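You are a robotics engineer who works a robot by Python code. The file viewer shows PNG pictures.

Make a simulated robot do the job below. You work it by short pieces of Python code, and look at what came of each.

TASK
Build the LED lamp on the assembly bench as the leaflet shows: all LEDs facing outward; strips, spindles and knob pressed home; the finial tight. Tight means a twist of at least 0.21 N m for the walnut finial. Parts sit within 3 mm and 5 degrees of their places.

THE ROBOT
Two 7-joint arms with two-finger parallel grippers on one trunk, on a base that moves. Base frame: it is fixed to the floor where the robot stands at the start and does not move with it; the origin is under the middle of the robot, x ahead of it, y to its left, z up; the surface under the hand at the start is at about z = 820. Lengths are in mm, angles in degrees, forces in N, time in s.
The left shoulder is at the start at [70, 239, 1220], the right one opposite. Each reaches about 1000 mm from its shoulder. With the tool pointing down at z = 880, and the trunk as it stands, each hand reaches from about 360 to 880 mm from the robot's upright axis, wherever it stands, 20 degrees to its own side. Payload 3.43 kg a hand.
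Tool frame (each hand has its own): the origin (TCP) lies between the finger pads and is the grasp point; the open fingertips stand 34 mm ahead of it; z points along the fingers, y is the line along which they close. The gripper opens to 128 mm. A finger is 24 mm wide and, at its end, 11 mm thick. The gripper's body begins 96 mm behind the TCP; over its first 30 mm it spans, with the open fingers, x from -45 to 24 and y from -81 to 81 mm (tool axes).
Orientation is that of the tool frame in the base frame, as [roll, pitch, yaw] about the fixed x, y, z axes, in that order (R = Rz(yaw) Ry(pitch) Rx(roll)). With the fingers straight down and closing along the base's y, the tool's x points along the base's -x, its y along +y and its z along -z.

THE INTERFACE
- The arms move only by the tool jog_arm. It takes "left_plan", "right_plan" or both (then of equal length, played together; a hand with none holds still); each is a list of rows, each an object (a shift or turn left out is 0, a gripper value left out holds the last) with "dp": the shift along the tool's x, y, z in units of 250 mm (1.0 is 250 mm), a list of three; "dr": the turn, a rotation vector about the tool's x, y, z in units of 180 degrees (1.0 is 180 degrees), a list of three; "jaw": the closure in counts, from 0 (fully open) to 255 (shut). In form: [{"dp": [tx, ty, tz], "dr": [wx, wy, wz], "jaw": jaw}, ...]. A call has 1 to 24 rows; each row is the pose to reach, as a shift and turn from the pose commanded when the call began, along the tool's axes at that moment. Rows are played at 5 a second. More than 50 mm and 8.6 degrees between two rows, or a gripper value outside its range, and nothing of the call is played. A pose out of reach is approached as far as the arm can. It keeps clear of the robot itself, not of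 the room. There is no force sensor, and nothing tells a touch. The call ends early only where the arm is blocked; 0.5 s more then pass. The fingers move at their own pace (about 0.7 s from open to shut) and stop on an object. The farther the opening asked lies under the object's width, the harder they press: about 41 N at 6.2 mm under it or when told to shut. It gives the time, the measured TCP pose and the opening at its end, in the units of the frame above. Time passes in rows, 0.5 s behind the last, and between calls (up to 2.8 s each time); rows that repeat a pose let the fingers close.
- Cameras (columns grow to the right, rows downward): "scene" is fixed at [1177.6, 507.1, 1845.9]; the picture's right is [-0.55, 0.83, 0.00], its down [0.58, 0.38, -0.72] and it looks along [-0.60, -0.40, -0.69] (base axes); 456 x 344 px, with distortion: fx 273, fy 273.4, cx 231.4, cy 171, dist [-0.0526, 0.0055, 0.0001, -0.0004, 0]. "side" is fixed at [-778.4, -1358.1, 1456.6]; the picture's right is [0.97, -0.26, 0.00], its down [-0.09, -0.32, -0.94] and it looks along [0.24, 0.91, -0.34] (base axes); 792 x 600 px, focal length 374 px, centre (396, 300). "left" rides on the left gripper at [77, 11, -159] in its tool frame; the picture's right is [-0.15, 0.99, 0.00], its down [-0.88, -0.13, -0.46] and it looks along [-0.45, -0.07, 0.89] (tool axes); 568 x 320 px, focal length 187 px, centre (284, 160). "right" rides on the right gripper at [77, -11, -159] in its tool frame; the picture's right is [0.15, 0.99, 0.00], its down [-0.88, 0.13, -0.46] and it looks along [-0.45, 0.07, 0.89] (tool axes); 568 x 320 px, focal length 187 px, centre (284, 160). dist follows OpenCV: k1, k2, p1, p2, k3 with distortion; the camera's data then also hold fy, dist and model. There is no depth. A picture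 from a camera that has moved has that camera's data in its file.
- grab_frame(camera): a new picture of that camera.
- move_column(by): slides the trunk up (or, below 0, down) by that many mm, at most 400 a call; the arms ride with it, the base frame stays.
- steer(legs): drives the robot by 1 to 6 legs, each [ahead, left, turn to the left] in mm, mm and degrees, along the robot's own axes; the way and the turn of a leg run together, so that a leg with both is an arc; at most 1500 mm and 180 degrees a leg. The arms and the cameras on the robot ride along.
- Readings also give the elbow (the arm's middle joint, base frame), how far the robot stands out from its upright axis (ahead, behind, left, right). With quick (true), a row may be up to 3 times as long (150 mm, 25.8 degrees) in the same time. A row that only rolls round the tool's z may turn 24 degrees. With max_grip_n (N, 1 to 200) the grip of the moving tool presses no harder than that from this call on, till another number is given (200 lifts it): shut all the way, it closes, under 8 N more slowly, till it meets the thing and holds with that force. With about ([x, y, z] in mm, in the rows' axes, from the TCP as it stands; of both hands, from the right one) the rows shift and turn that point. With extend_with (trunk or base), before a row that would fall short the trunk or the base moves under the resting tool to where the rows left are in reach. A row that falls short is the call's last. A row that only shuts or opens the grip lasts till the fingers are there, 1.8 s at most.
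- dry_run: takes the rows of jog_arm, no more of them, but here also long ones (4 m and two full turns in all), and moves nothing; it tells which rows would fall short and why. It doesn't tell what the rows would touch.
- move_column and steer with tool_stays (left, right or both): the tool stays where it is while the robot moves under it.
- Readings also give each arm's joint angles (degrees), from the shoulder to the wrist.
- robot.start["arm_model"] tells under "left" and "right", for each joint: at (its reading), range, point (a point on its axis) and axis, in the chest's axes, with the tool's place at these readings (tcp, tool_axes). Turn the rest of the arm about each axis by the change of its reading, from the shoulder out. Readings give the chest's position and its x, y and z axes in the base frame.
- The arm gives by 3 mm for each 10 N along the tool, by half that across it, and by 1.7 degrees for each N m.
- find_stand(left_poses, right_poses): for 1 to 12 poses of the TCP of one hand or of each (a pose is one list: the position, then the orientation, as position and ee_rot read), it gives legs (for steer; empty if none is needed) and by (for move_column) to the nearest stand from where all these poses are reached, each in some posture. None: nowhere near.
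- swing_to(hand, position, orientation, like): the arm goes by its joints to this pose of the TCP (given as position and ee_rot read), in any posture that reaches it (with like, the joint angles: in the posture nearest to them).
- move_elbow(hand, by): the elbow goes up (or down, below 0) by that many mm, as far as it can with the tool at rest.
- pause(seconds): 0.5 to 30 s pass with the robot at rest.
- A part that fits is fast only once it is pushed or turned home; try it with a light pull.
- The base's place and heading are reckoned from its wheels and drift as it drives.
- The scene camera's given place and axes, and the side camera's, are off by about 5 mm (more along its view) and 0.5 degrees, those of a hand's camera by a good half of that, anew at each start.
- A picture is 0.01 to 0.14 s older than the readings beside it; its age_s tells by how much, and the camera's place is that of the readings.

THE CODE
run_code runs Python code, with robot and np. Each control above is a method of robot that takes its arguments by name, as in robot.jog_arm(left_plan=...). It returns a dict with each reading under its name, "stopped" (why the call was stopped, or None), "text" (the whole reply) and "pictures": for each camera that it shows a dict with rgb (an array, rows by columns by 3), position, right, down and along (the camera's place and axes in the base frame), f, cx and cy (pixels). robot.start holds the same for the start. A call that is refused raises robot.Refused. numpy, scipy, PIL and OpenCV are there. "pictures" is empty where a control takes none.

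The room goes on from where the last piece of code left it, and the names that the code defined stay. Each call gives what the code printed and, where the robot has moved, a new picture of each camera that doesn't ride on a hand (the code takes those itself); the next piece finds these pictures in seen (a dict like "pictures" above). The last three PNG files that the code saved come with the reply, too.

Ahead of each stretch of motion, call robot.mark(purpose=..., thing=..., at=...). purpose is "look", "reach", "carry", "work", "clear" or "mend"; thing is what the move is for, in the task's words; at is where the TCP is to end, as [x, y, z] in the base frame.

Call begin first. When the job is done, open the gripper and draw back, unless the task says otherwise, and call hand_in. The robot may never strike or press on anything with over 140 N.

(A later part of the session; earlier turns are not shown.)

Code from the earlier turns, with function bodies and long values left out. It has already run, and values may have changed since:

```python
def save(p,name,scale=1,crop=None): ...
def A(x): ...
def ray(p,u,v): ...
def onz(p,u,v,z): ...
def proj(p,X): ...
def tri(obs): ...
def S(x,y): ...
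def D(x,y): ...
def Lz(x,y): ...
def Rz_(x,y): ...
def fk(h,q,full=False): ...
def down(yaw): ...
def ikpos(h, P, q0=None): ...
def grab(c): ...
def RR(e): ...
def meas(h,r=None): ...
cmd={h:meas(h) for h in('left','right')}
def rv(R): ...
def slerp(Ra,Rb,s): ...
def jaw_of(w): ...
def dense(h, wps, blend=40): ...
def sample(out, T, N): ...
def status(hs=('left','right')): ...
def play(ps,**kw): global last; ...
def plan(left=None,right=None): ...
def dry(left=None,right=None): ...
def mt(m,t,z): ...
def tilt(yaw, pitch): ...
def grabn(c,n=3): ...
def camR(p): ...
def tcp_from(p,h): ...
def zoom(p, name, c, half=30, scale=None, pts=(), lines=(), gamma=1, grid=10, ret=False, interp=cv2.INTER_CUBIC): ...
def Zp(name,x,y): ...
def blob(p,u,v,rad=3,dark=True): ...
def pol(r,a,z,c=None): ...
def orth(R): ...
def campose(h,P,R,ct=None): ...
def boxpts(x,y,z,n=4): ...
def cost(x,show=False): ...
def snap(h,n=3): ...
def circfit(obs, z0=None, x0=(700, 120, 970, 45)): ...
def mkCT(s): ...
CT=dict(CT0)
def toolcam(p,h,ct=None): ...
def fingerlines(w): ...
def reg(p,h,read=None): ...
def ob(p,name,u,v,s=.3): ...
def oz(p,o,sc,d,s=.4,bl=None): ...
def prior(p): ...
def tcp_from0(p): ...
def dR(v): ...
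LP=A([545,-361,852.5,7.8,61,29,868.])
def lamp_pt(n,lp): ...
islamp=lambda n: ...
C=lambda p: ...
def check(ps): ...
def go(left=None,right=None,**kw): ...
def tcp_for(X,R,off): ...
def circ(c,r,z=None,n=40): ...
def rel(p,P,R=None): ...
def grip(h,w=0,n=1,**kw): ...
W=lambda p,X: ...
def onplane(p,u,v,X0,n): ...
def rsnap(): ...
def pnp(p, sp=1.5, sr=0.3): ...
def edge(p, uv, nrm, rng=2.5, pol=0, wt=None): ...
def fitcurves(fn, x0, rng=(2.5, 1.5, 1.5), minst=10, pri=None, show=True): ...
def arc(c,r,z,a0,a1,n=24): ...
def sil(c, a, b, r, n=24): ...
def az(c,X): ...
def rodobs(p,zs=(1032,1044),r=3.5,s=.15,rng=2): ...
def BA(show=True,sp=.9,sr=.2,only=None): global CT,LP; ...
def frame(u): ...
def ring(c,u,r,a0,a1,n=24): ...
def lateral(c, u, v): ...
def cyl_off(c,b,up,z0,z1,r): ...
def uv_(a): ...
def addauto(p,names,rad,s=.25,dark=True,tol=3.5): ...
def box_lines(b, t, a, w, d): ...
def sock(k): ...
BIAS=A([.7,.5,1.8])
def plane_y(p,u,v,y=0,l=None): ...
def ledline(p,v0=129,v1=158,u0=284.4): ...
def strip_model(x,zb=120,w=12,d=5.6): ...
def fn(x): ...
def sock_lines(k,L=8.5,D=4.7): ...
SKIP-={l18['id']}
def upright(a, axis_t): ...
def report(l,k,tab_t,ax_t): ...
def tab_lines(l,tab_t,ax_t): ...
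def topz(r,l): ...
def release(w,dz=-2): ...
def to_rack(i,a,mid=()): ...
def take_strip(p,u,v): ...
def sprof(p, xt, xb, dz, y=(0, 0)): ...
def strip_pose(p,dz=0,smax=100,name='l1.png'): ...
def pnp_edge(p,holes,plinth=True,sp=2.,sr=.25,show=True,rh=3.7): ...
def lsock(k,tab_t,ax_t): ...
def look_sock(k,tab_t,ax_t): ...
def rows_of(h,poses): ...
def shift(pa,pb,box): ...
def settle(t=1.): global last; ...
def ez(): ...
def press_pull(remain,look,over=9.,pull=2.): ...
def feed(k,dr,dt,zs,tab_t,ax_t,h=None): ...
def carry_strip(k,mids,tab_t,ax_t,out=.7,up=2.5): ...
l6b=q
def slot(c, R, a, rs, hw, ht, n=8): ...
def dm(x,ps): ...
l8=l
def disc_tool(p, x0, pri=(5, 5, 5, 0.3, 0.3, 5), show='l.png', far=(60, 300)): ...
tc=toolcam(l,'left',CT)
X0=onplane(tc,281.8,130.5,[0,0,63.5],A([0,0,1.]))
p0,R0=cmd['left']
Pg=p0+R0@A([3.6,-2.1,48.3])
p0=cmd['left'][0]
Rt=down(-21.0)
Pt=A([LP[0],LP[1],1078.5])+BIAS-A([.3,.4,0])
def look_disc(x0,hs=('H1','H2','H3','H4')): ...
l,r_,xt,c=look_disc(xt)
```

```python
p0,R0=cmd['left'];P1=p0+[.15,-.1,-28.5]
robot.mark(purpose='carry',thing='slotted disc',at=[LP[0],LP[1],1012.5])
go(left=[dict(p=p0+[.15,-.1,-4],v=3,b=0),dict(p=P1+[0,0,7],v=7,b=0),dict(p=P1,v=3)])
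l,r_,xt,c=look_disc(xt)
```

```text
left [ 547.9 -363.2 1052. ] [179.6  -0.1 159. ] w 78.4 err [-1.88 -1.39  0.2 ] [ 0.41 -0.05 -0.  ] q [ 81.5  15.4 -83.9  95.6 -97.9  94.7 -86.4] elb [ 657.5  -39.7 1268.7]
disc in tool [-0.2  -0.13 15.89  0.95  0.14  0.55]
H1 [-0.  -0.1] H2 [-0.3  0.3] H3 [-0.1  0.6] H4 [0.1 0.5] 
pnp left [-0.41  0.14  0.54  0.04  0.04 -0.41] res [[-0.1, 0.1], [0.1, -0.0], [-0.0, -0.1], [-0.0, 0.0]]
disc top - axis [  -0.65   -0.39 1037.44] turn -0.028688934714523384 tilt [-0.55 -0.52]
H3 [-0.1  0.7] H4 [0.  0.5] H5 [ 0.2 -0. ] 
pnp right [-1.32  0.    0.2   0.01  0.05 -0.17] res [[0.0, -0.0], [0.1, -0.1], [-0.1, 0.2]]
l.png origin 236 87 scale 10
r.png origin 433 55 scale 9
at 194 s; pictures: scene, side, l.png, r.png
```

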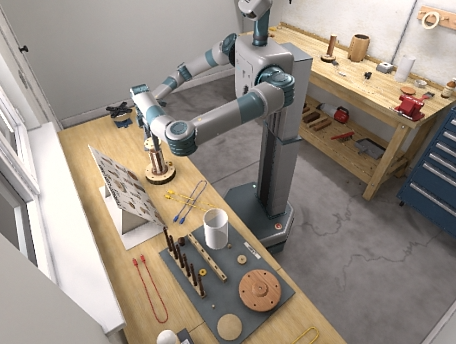

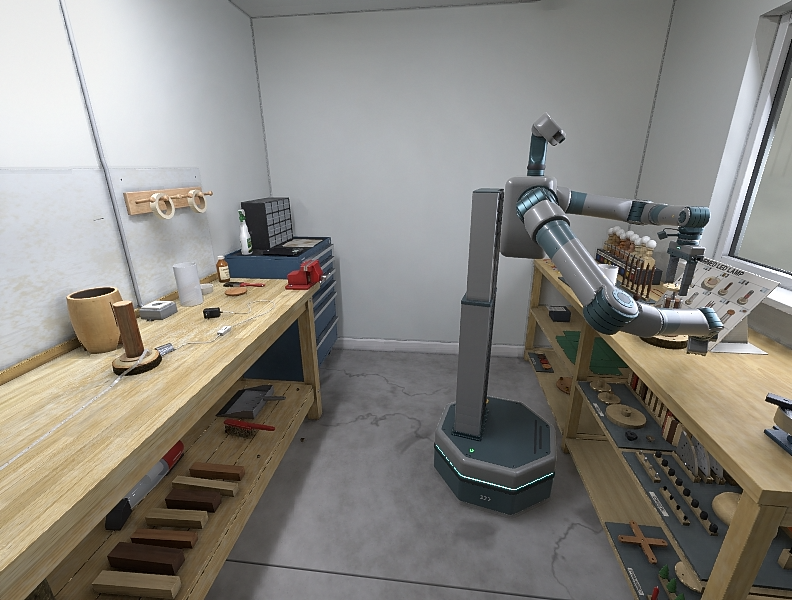

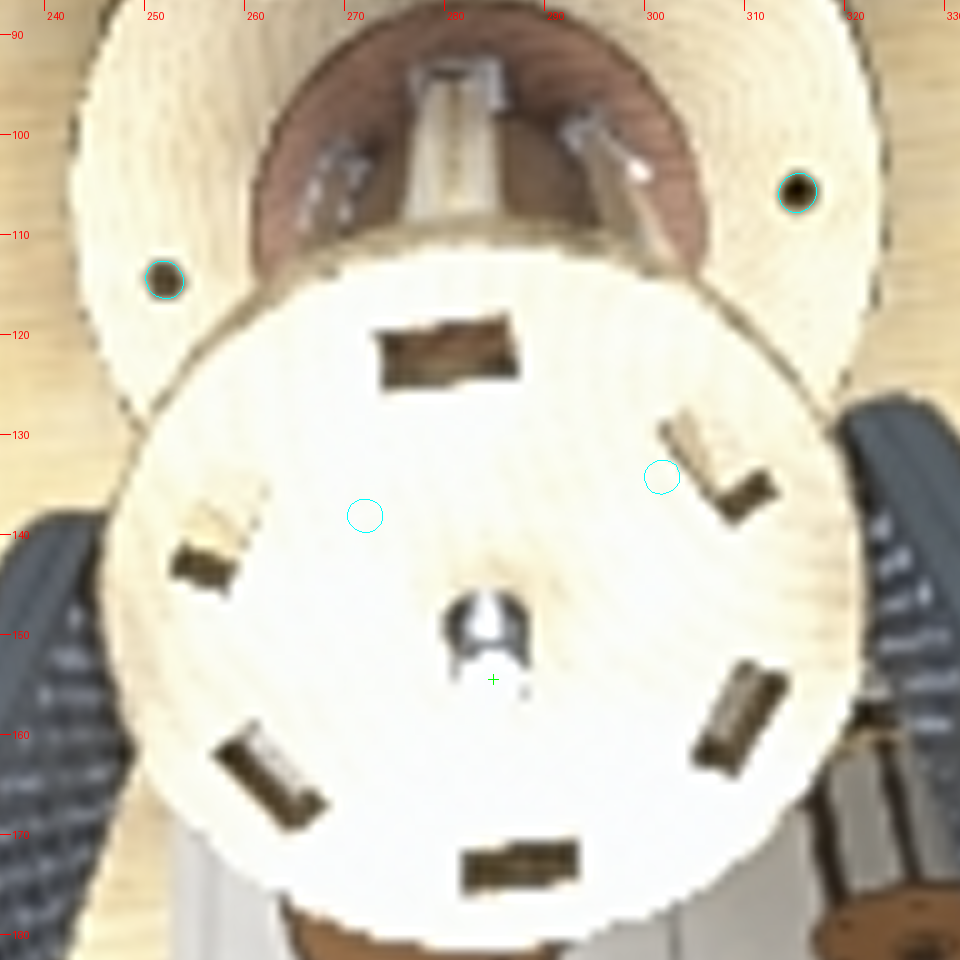

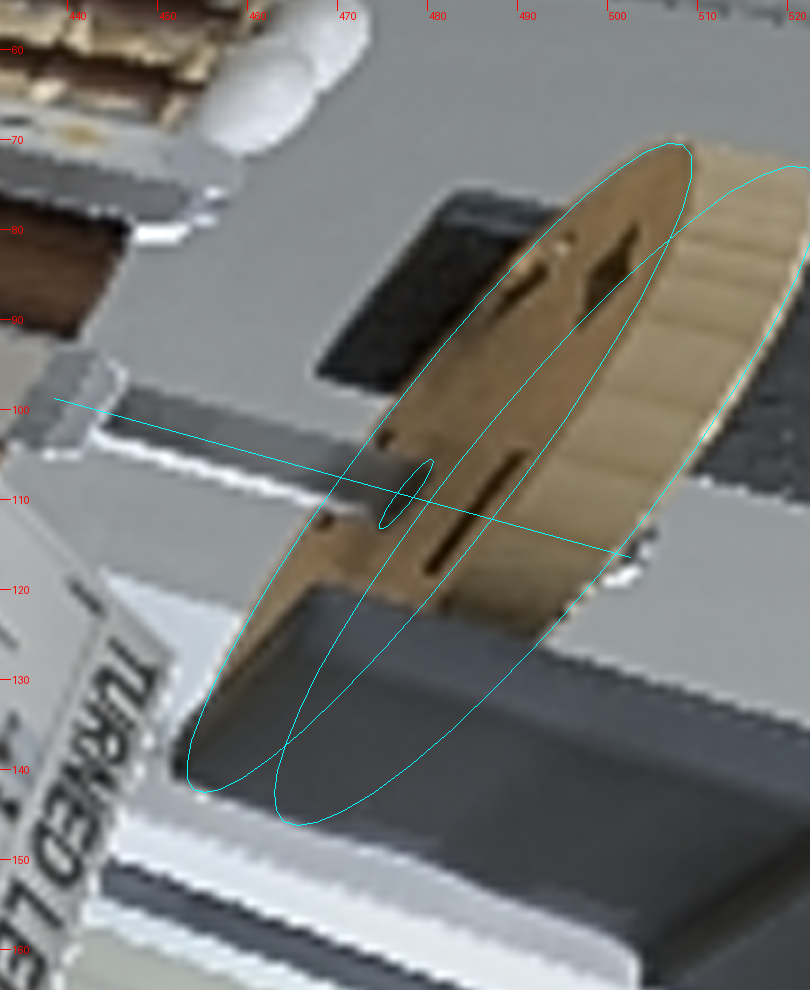

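```python
p0,R0=cmd['left']
play({'left':[(p0+A(d),R0,255) for d in([.4,.25,2.0],[.8,.5,2.6],[.8,.5,1.5],[.8,.5,0],[.8,.5,-1.5])]})
l,r_,xt,c=look_disc(xt)
```

```text
left [ 549.1 -362.6 1049.4] [179.6  -0.2 159. ] w 78.4 err [-1.48 -1.29 -0.9 ] [ 0.45  0.04 -0.  ] q [ 81.2  15.6 -84.   95.6 -98.1  94.5 -86.6] elb [ 655.7  -39.8 1266.3]
disc in tool [-0.26 -0.09 16.07  1.04  0.03  0.61]
H1 [-0.3 -0.1] H2 [-0.6  0.2] H3 [-0.4  0.5] H4 [-0.   0.5] 
pnp left [-0.21  0.38  0.59  0.08  0.02 -0.43] res [[-0.0, 0.1], [0.1, -0.0], [-0.0, -0.1], [-0.1, -0.0]]
disc top - axis [   0.58    0.33 1034.23] turn -0.11423768625525099 tilt [-0.53 -0.59]
H3 [0.1 0.5] H4 [0.1 0.6] H5 [0.2 0. ] 
pnp right [-0.83  0.43 -0.27 -0.02 -0.01 -0.2 ] res [[-0.0, 0.0], [0.1, -0.2], [-0.0, 0.2]]
l.png origin 236 87 scale 10
r.png origin 430 54 scale 9
at 195 s; pictures: scene, side, l.png, r.png
```

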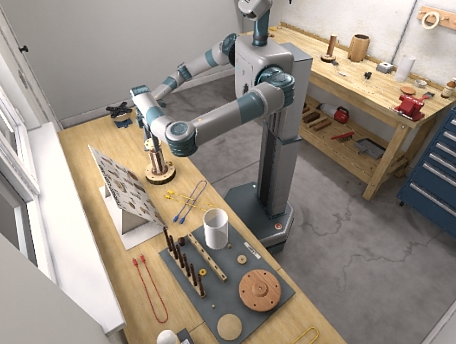

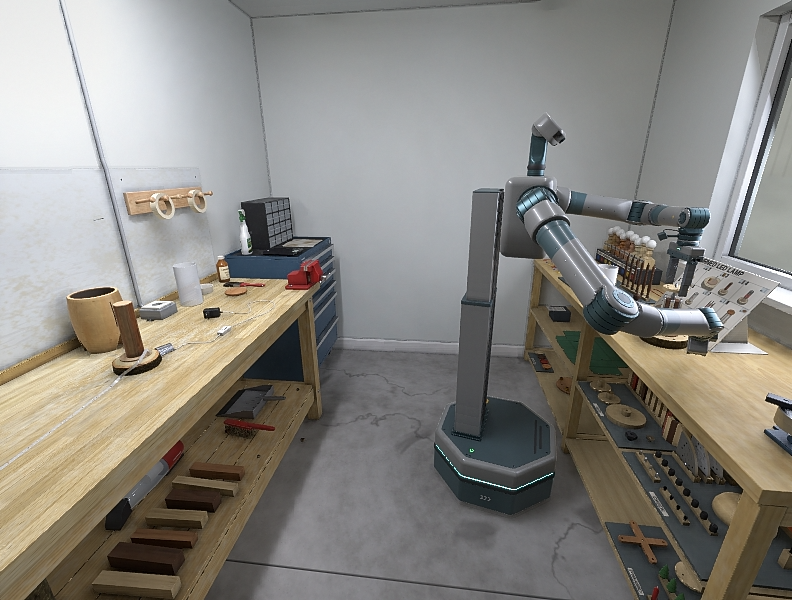

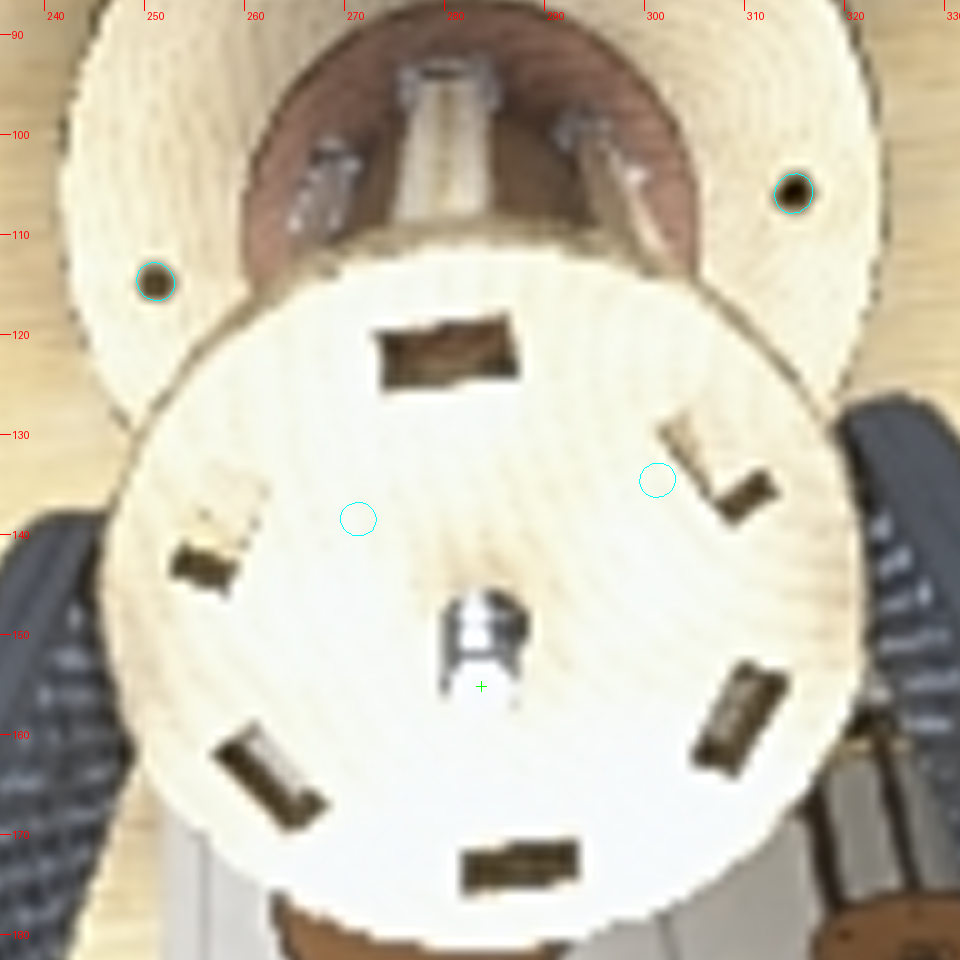

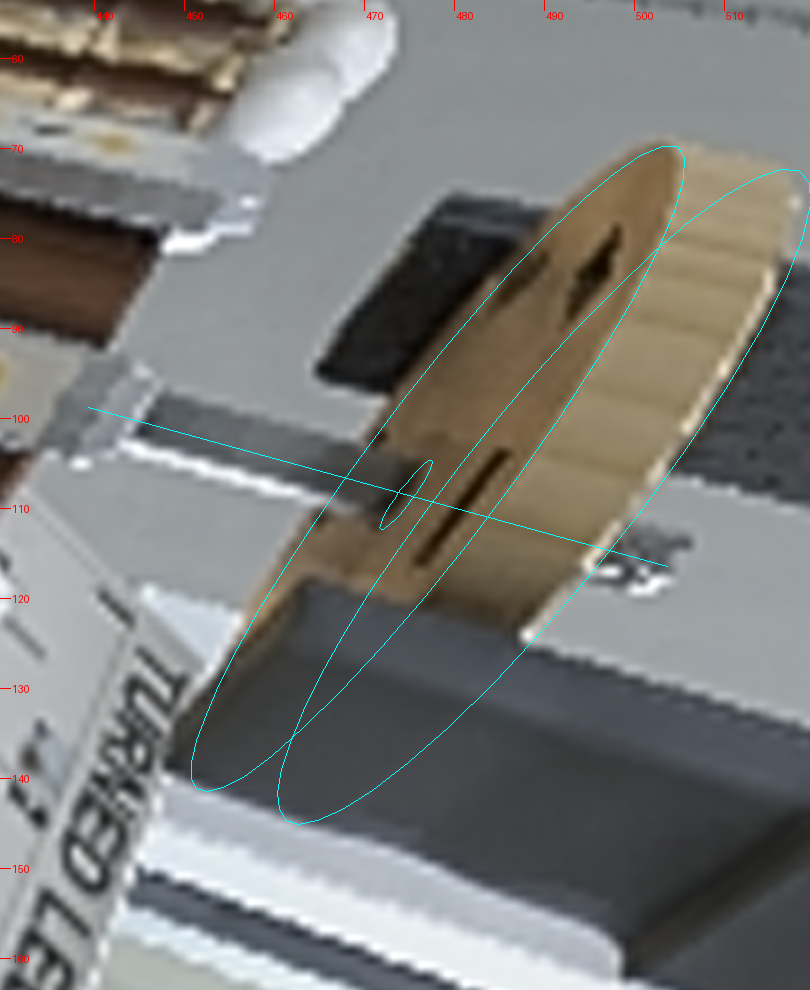

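```python
p0,R0=cmd['left']
go(left=[dict(p=p0+[-.2,-.1,-27],v=8,b=0),dict(p=p0+[-.2,-.1,-38.3],v=2.5)])
l,r_,xt,c=look_disc(xt)
```

```text
left [ 549.3 -363.  1012.5] [179.8  -0.2 159. ] w 78.4 err [-1.08 -1.59  0.5 ] [ 0.26  0.12 -0.  ] q [  78.5   15.5  -85.9   94.8 -101.    92.1  -87.1] elb [ 651.4  -38.6 1248.6]
disc in tool [-0.05 -0.09 15.68  0.94  0.23  0.68]
H1 [-0.5 -0.2] H2 [-0.8  0. ] H3 [-0.5  0.5] H4 [-0.2  0.3] 
pnp left [ 0.02  0.58  0.88  0.06  0.   -0.38] res [[-0.0, 0.0], [0.1, 0.1], [-0.0, -0.1], [-0.1, 0.0]]
disc top - axis [  0.47   0.58 997.93] turn -0.09726423622396396 tilt [-0.62 -0.5 ]
H3 [0.1 0.5] H4 [0.1 0.7] H5 [0.3 0. ] 
pnp right [-0.79  0.52 -0.27 -0.02  0.03 -0.23] res [[-0.0, 0.0], [0.1, -0.2], [-0.1, 0.2]]
l.png origin 236 87 scale 10
r.png origin 392 43 scale 9
at 197 s; pictures: scene, side, l.png, r.png
```

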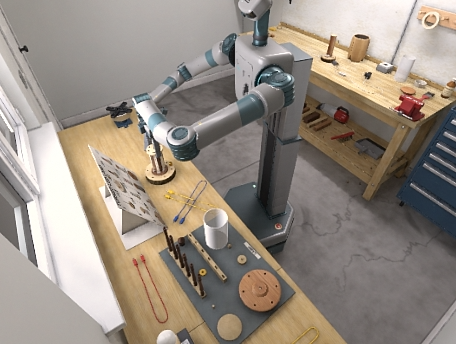

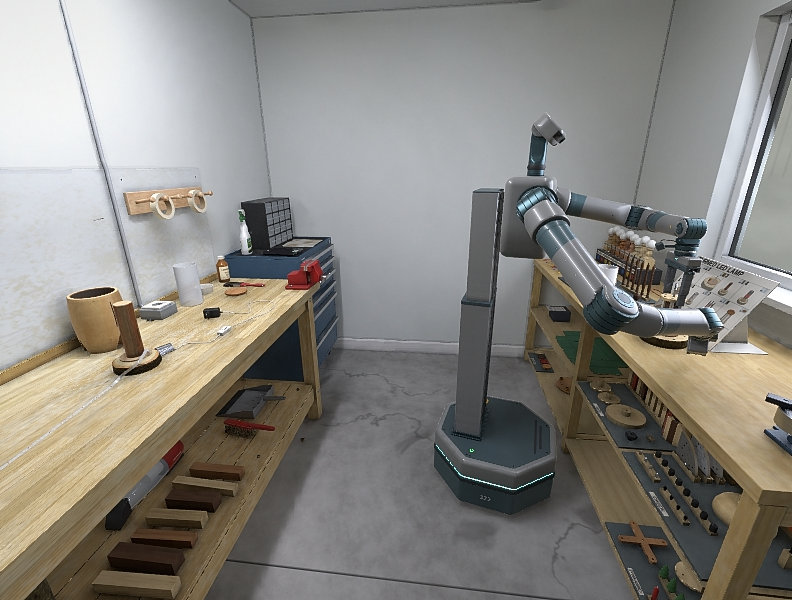

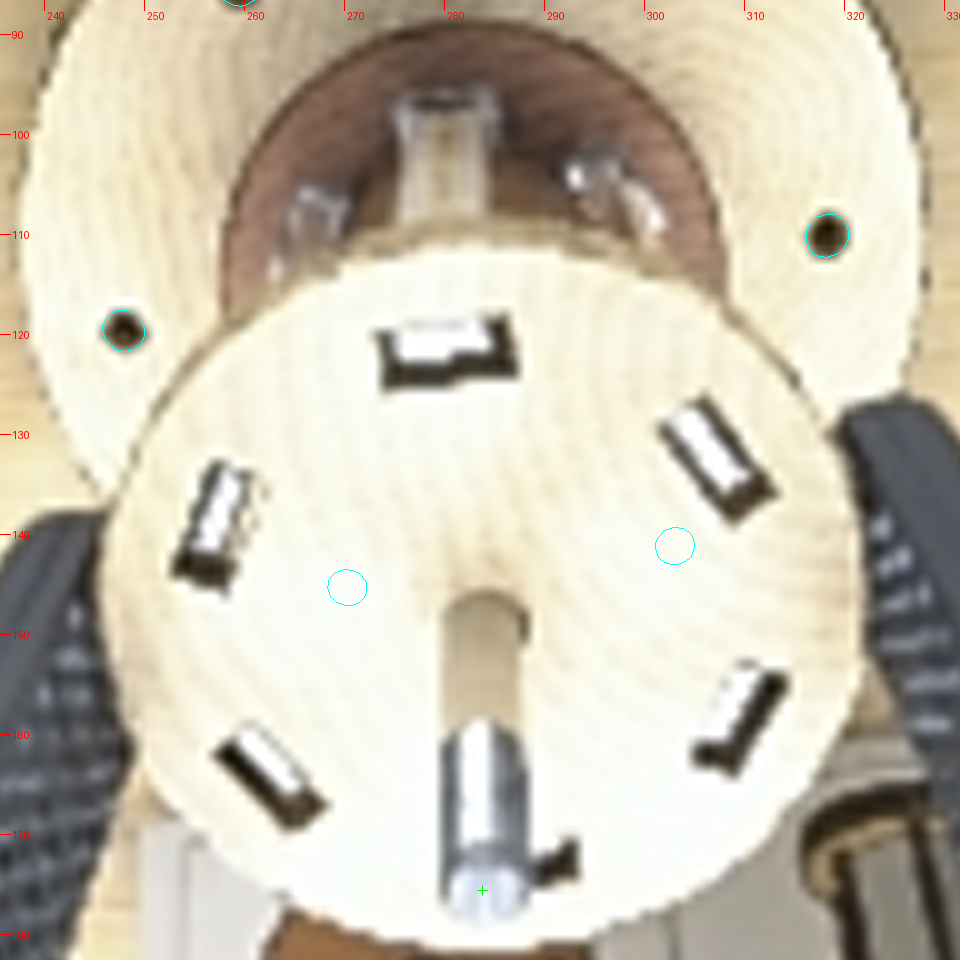

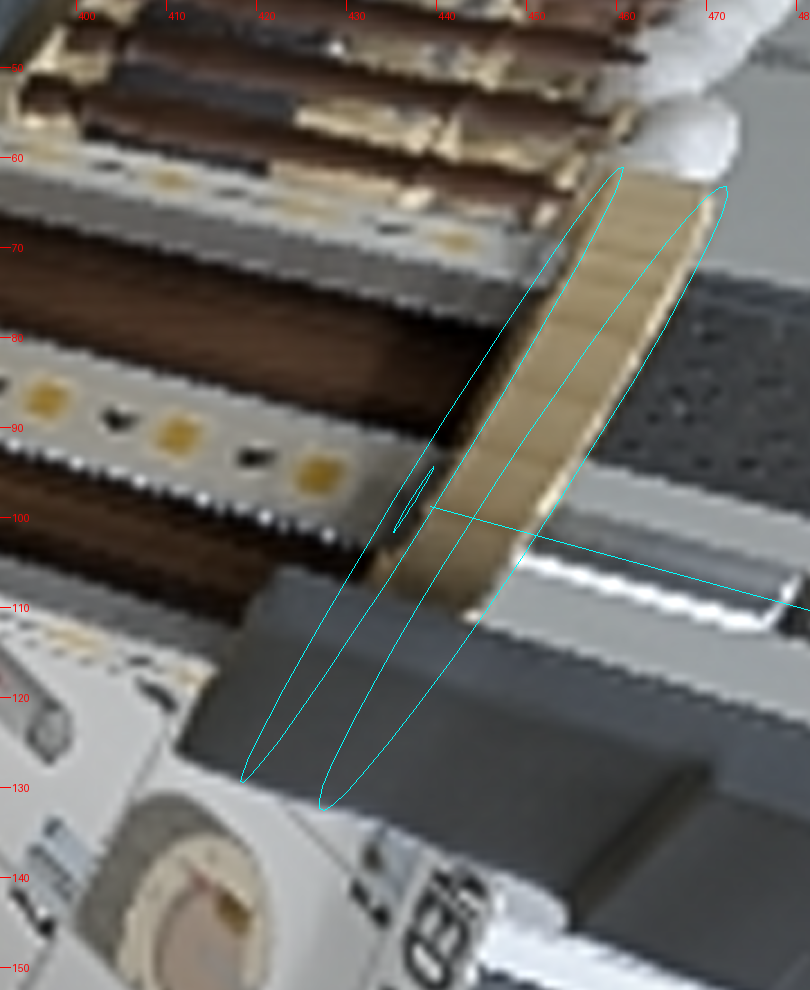

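```python
DF=A([706.2,118.4,982])
for nm,p in(('a.png',l6b),('b.png',l8)):
    zoom(C(p),nm,(130,90),(130,90),scale=5,lines=[circ(DF,47),circ(DF,44),circ(DF,47,828)])
```

```text
a.png origin 0 0 scale 5
b.png origin 0 0 scale 5
at 197 s; pictures: a.png, b.png
```

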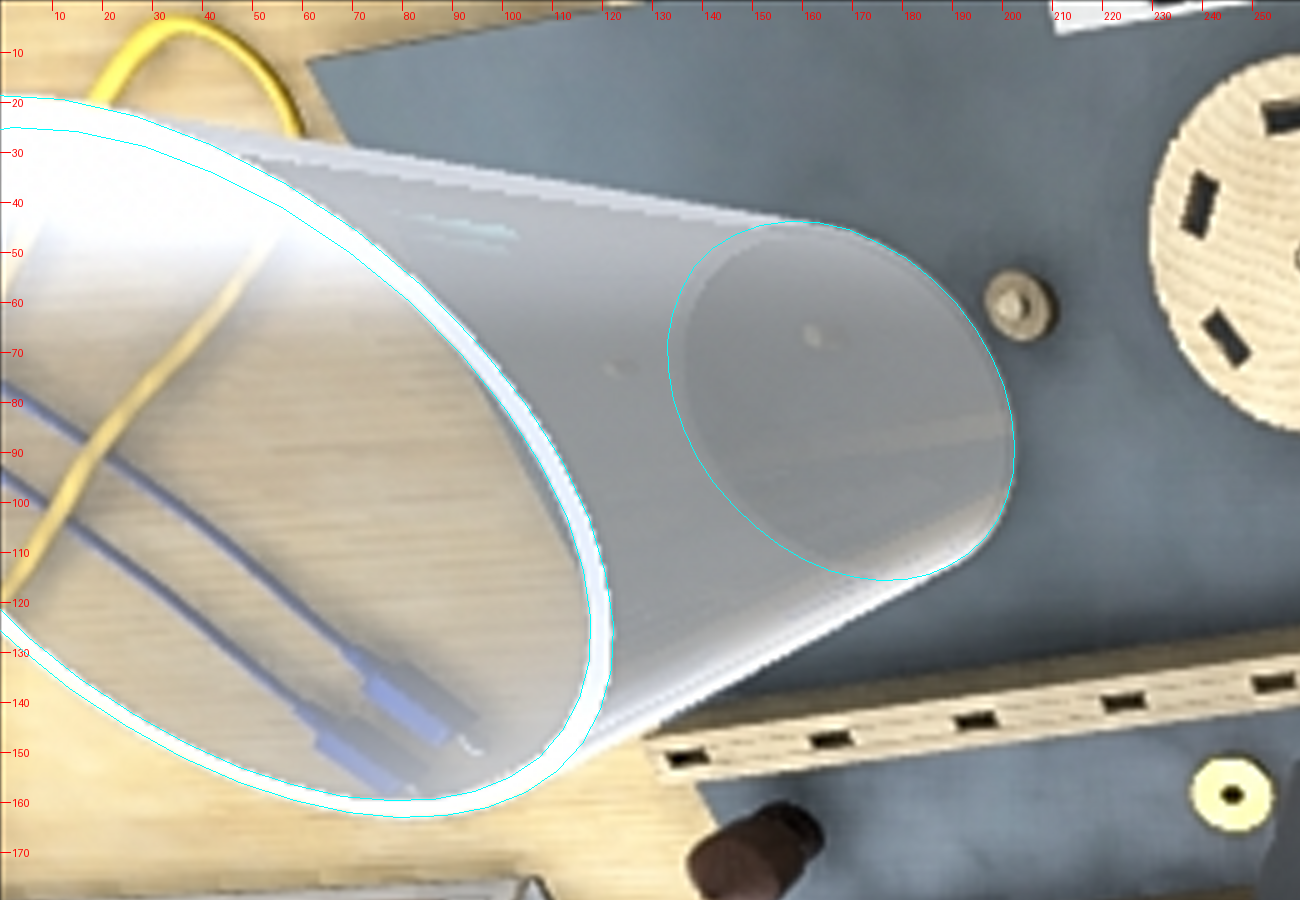

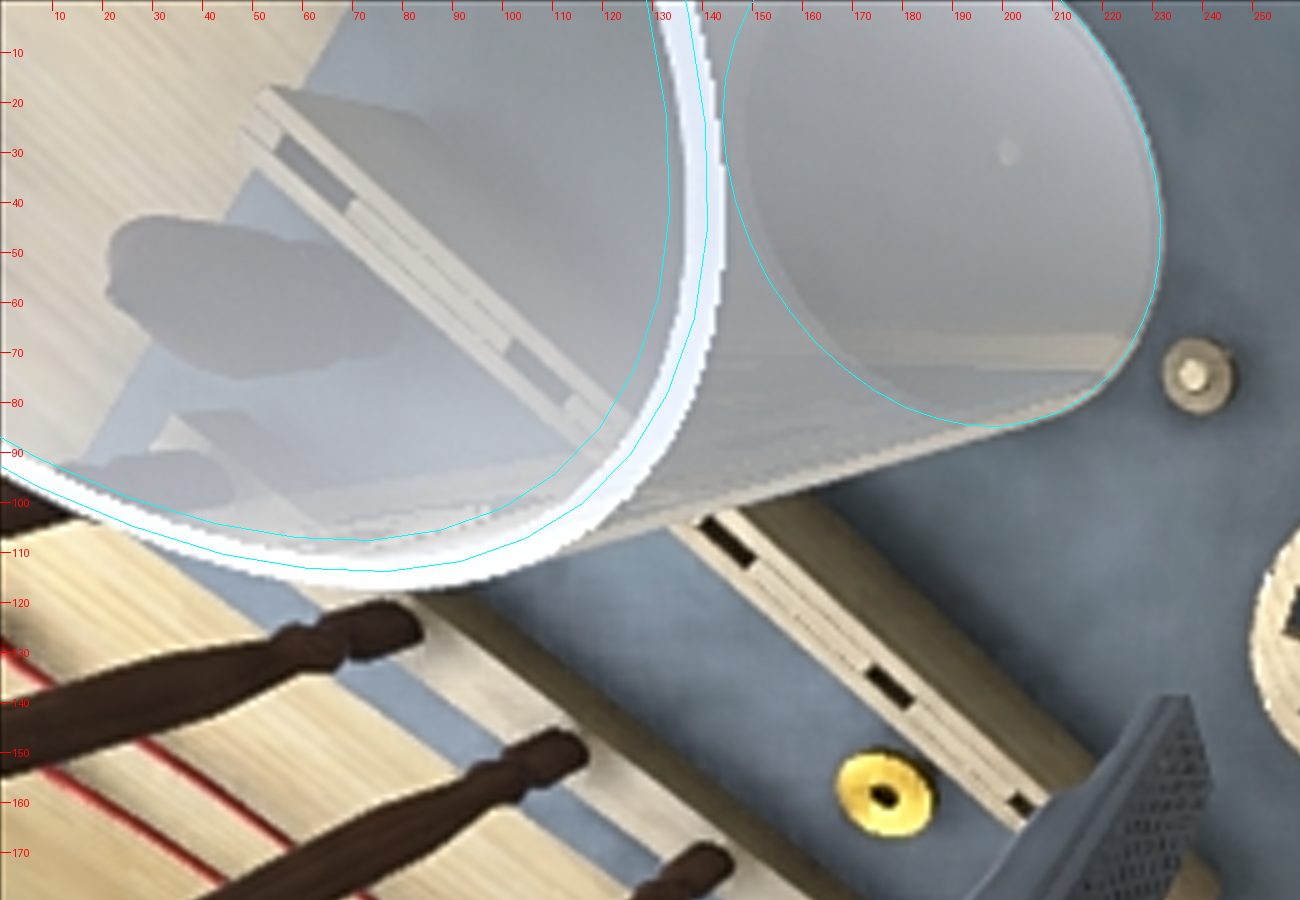

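```python
p0,R0=cmd['left']
robot.mark(purpose='clear',thing='slotted disc',at=list(p0+[0,0,85]))
release(94,dz=1.5)
pre=A([706.2,118.4,1026])+BIAS+[0,.5,0]
robot.mark(purpose='reach',thing='diffuser',at=list(pre))
go(left=[dict(p=p0+[0,0,30],v=30,b=5),dict(p=p0+[0,0,105],b=22,w=110),dict(p=pre+[-15,-45,50],b=40,w=118),dict(p=pre,v=30)])
l=snap('left');SKIP.add(l['id']);l10=l
def tube_tool(p,x0,pri=(4,4,3,.25,.25),show='l.png',L=154):
    tc=toolcam(p,'left',CT)
    def fn(x):
        R=dR([x[3],x[4],0]);c=x[:3];b=c+R[:,2]*L
        return [(tc,c+arc([0,0],47,0,70,290,50)@R.T),(tc,c+arc([0,0],44,0,0,355,60)@R.T),(tc,b+arc([0,0],47,0,-65,65,30)@R.T)]
    x=fitcurves(fn,x0,rng=(2.,1.3,1.),pri=pri);
    if show: zoom(tc,show,(284,135),(70,70),lines=[c[1] for c in fn(x)])
    return x
P,R=prior(l);x0=np.r_[R.T@(DF-P),0,0];print(x0)
xt=tube_tool(l,x0)
r_=rsnap();pnp(r_);SKIP.add(r_['id']);zoom(C(r_),'r.png',[LP[0],LP[1],1000],(55,55),lines=[circ(LP,39.56,986.5),circ(LP,39.56,996.5)])
save(l,'full.png',2)
```

```text
left [ 549.5 -362.  1010.4] [179.6  -0.1 159. ] w 93.5 err [-0.88 -0.59 -3.1 ] [ 0.41 -0.05 -0.  ] q [  78.5   15.5  -86.    94.7 -101.1   92.1  -87.1] elb [ 652.6  -39.6 1246.3]
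left [ 707.5  118.2 1026.9] [179.9  -0.2 159. ] w 117.8 err [ 0.6 -1.2 -0.9] [ 0.17  0.15 -0.  ] q [  71.1   83.3  -79.9  121.1  -96.5   83.7 -127.8] elb [ 575.9  428.9 1303.6]
[ 0.34 -0.99 44.98  0.    0.  ]
fit [ 0.1  -2.64 44.36  0.18  0.06] [(50, 0.1, 0.19), (51, -0.13, 0.15), (30, -0.0, 0.25)]
l.png origin 214 65 scale 7
H3 [-0.5  0.9] H4 [-0.1  0.6] H5 [-0.1  0.1] 
pnp right [-1.58 -0.09  0.37  0.12  0.04 -0.11] res [[0.1, -0.0], [-0.1, -0.1], [-0.0, 0.1]]
r.png origin 393 47 scale 9
at 203 s; pictures: scene, side, l.png, r.png, full.png
```

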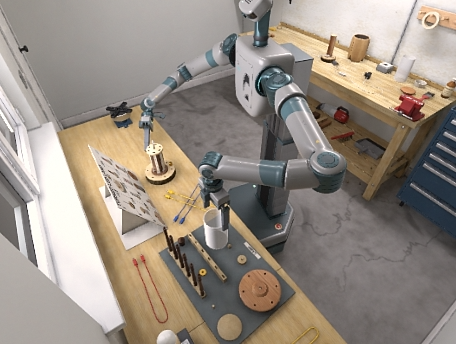

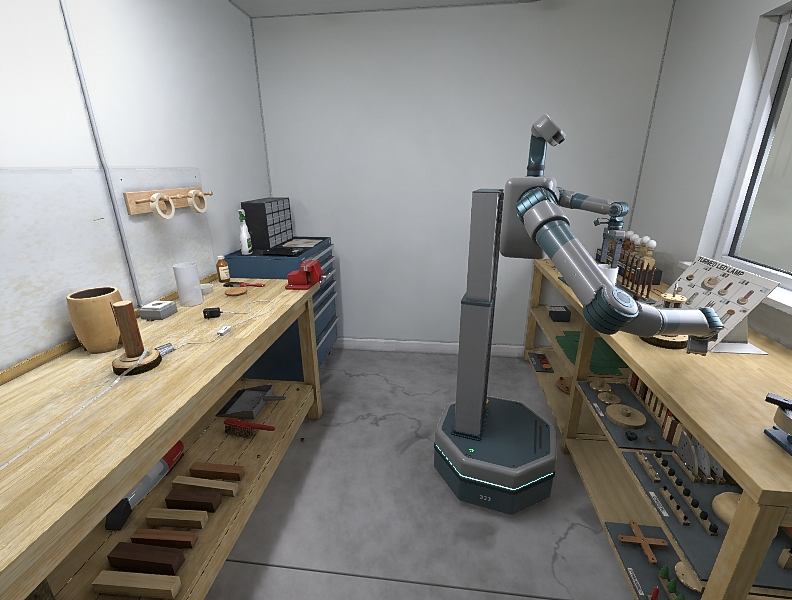

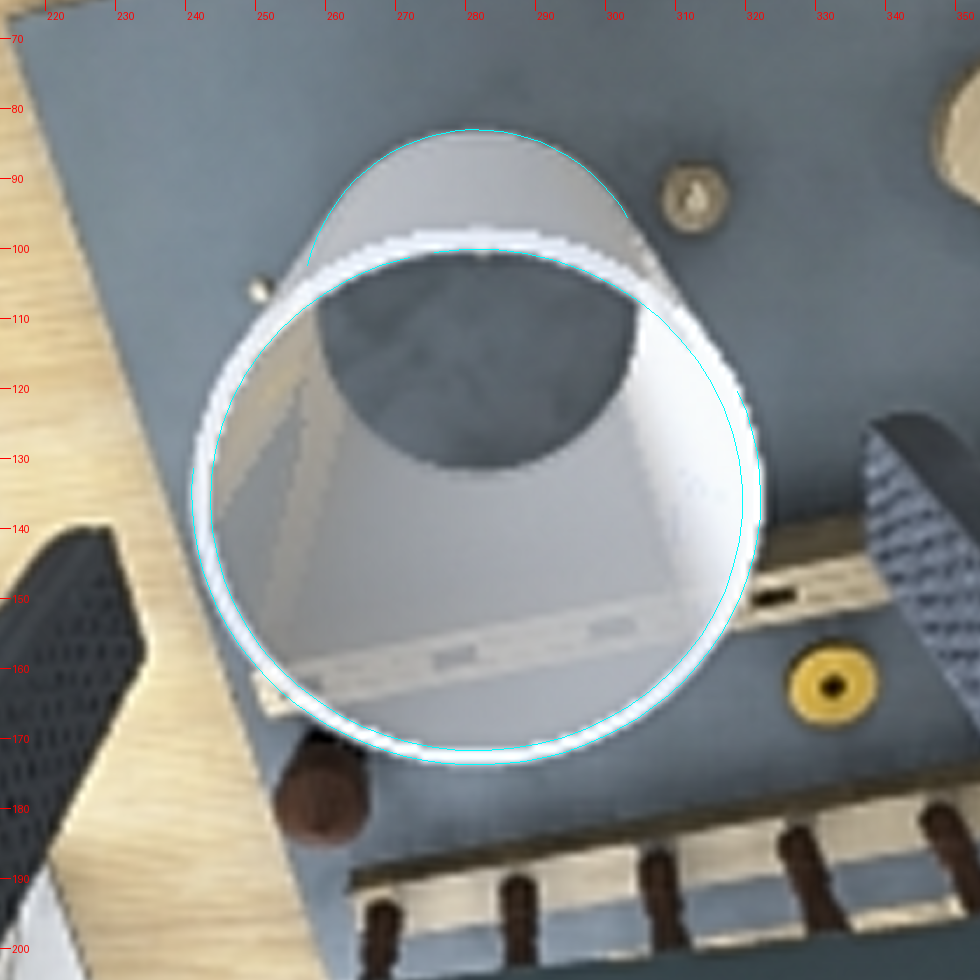

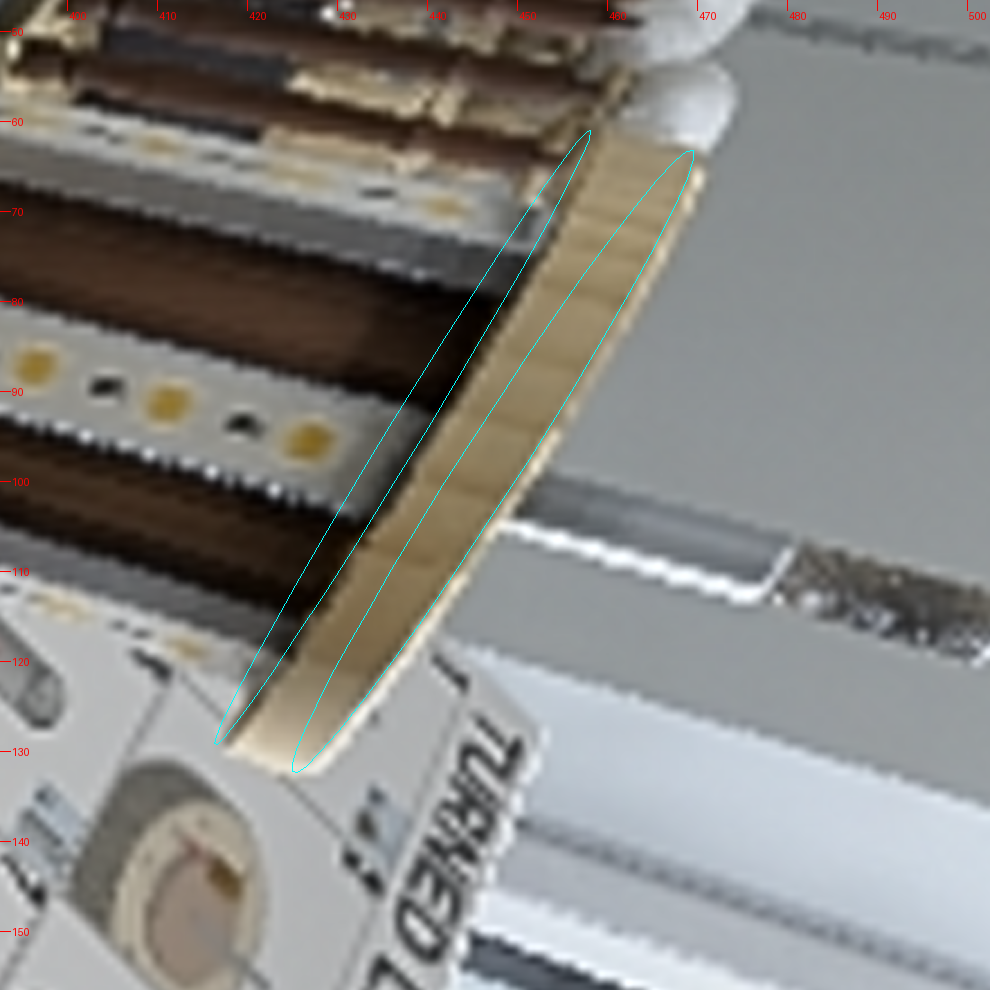

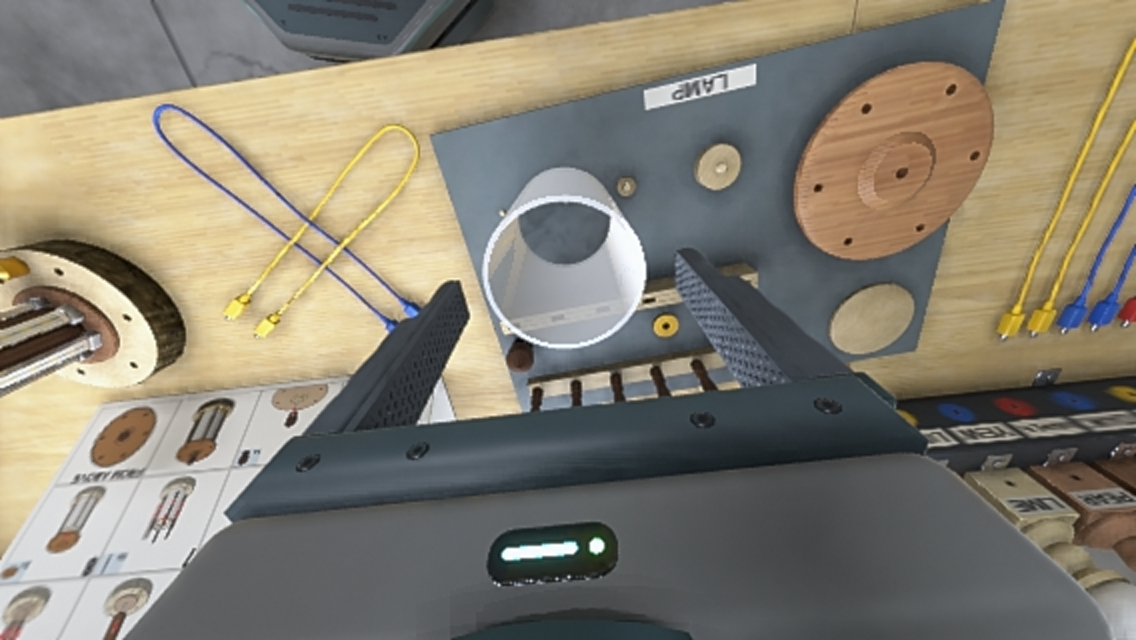

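```python
p0,R0=cmd['left'];Pg=p0+R0@A([.1,-2.5,56.4])
robot.mark(purpose='reach',thing='diffuser',at=list(Pg))
go(left=[dict(p=Pg+[0,0,38],v=22,b=8,w=114),dict(p=Pg,v=20,w=104)]);grip('left',0,max_grip_n=25)
l=snap('left');SKIP.add(l['id']);l11=l
xt=tube_tool(l,[0,0,-12,0,0])
```

```text
left [703.5 115.5 968.3] [-179.9   -0.3  159. ] w 104.0 err [-2.41 -1.6  -3.1 ] [0.01 0.32 0.  ] q [  65.5   81.5  -82.7  119.2 -101.5   77.1 -127.1] elb [ 581.5  422.3 1291.9]
left [703.9 115.3 968.3] [-179.9   -0.3  159. ] w 93.5 err [-2.01 -1.8  -3.1 ] [0.01 0.32 0.  ] q [  65.5   81.4  -82.7  119.1 -101.4   77.2 -127.1] elb [ 581.5  422.3 1291.9]
fit [ -1.05  -0.06 -11.57   0.12  -0.2 ] [(50, 0.1, 0.21), (52, -0.12, 0.18), (30, -0.02, 0.23)]
l.png origin 214 65 scale 7
at 205 s; pictures: scene, side, l.png
```

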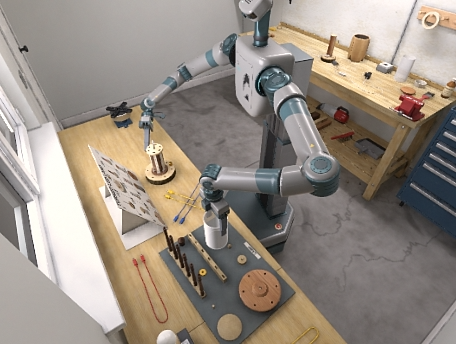

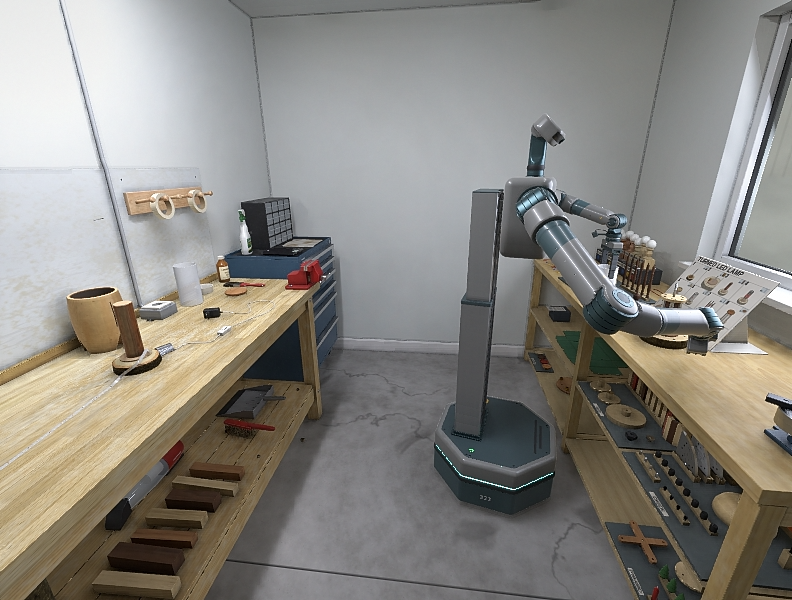

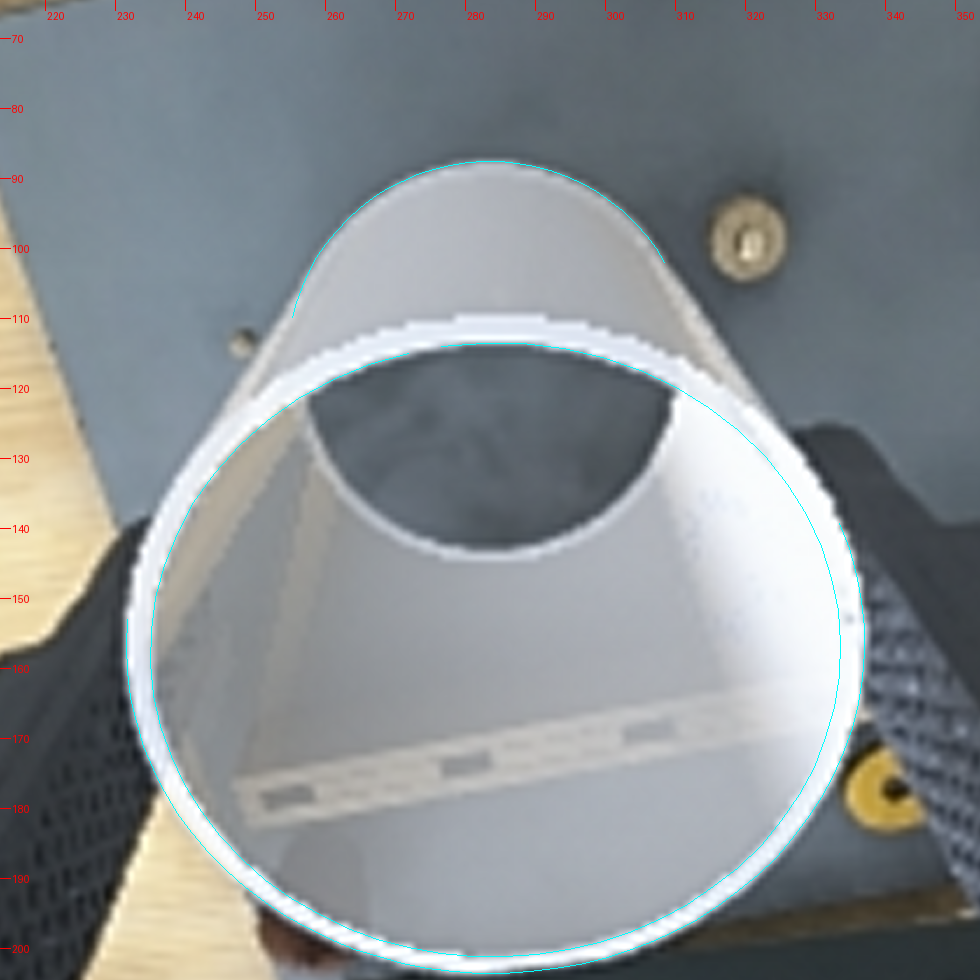

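```python
p0,R0=cmd['left'];Rt=R0
bot=xt[:3]+dR([xt[3],xt[4],0])[:,2]*154
Pt=tcp_for([LP[0],LP[1],1006],Rt,bot)+BIAS-A([.3,.2,0]);print(Pt)
robot.mark(purpose='carry',thing='diffuser',at=list(Pt-[0,0,153]))
go(left=[dict(p=p0+[0,0,45],v=22,b=15),dict(p=[660,-60,1190],b=70),dict(p=Pt+[3,10,78],b=22),dict(p=Pt+[0,0,40],v=25,b=10),dict(p=Pt,v=20)])
def look_tube(x0,hs=('H1','H2','H3','H4'),zc=None):
    l=snap('left');SKIP.add(l['id']);xt=tube_tool(l,x0,show=None);addauto(l,hs,3,.2,tol=2.5);pnp(l)
    b=W(l,xt[:3]+dR([xt[3],xt[4],0])[:,2]*154);t=W(l,xt[:3]);print('bottom - axis',b-[LP[0],LP[1],0],'top',t-[LP[0],LP[1],0])
    r_=rsnap();pnp(r_);SKIP.add(r_['id'])
    zoom(C(l),'l.png',(284,130),60,lines=[circ(lamp_pt('H%d'%j,LP),3.6) for j in range(6)]+[circ(b,47),circ(b,44)])
    zoom(C(r_),'r.png',b-[0,0,5],(50,60),lines=[circ(b,47),circ(b,44)]+sil(C(r_),b,t,47))
    return l,r_,xt,b
l,r_,xt,b=look_tube(xt)
```

```text
[ 548.29 -360.57 1150.23]
left [ 548.1 -362.6 1146.6] [179.8  -0.4 158.8] w 93.5 err [-0.19 -2.03 -3.63] [ 0.33  0.3  -0.2 ] q [ 93.9  15.6 -86.6  95.6 -85.7  94.2 -85.6] elb [ 659.4  -42.2 1359.2]
fit [ -1.1   -0.22 -11.61  -0.03  -0.22] [(50, 0.09, 0.26), (49, -0.16, 0.31), (30, -0.02, 0.38)]
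H1 [ 0.1 -0.2] H2 [-0.1 -0. ] H3 [-0.1  0.3] H4 [1.8 0.8] 
pnp left [-0.36 -0.26  0.58 -0.02  0.07 -0.8 ] res [[0.1, 0.0], [0.1, 0.1], [0.1, 0.2], [-1.4, -0.3]]
bottom - axis [  -0.36   -0.27 1006.42] top [  -0.25   -0.76 1160.42]
H3 [0.4 0.5] H4 [0.4 0.5] H5 [ 0.6 -0.2] 
pnp right [-1.32  0.02 -0.37 -0.03  0.05 -0.29] res [[0.0, -0.0], [0.1, -0.2], [-0.1, 0.3]]
l.png origin 224 70 scale 8
r.png origin 401 42 scale 8
at 211 s; pictures: scene, side, l.png, r.png
```

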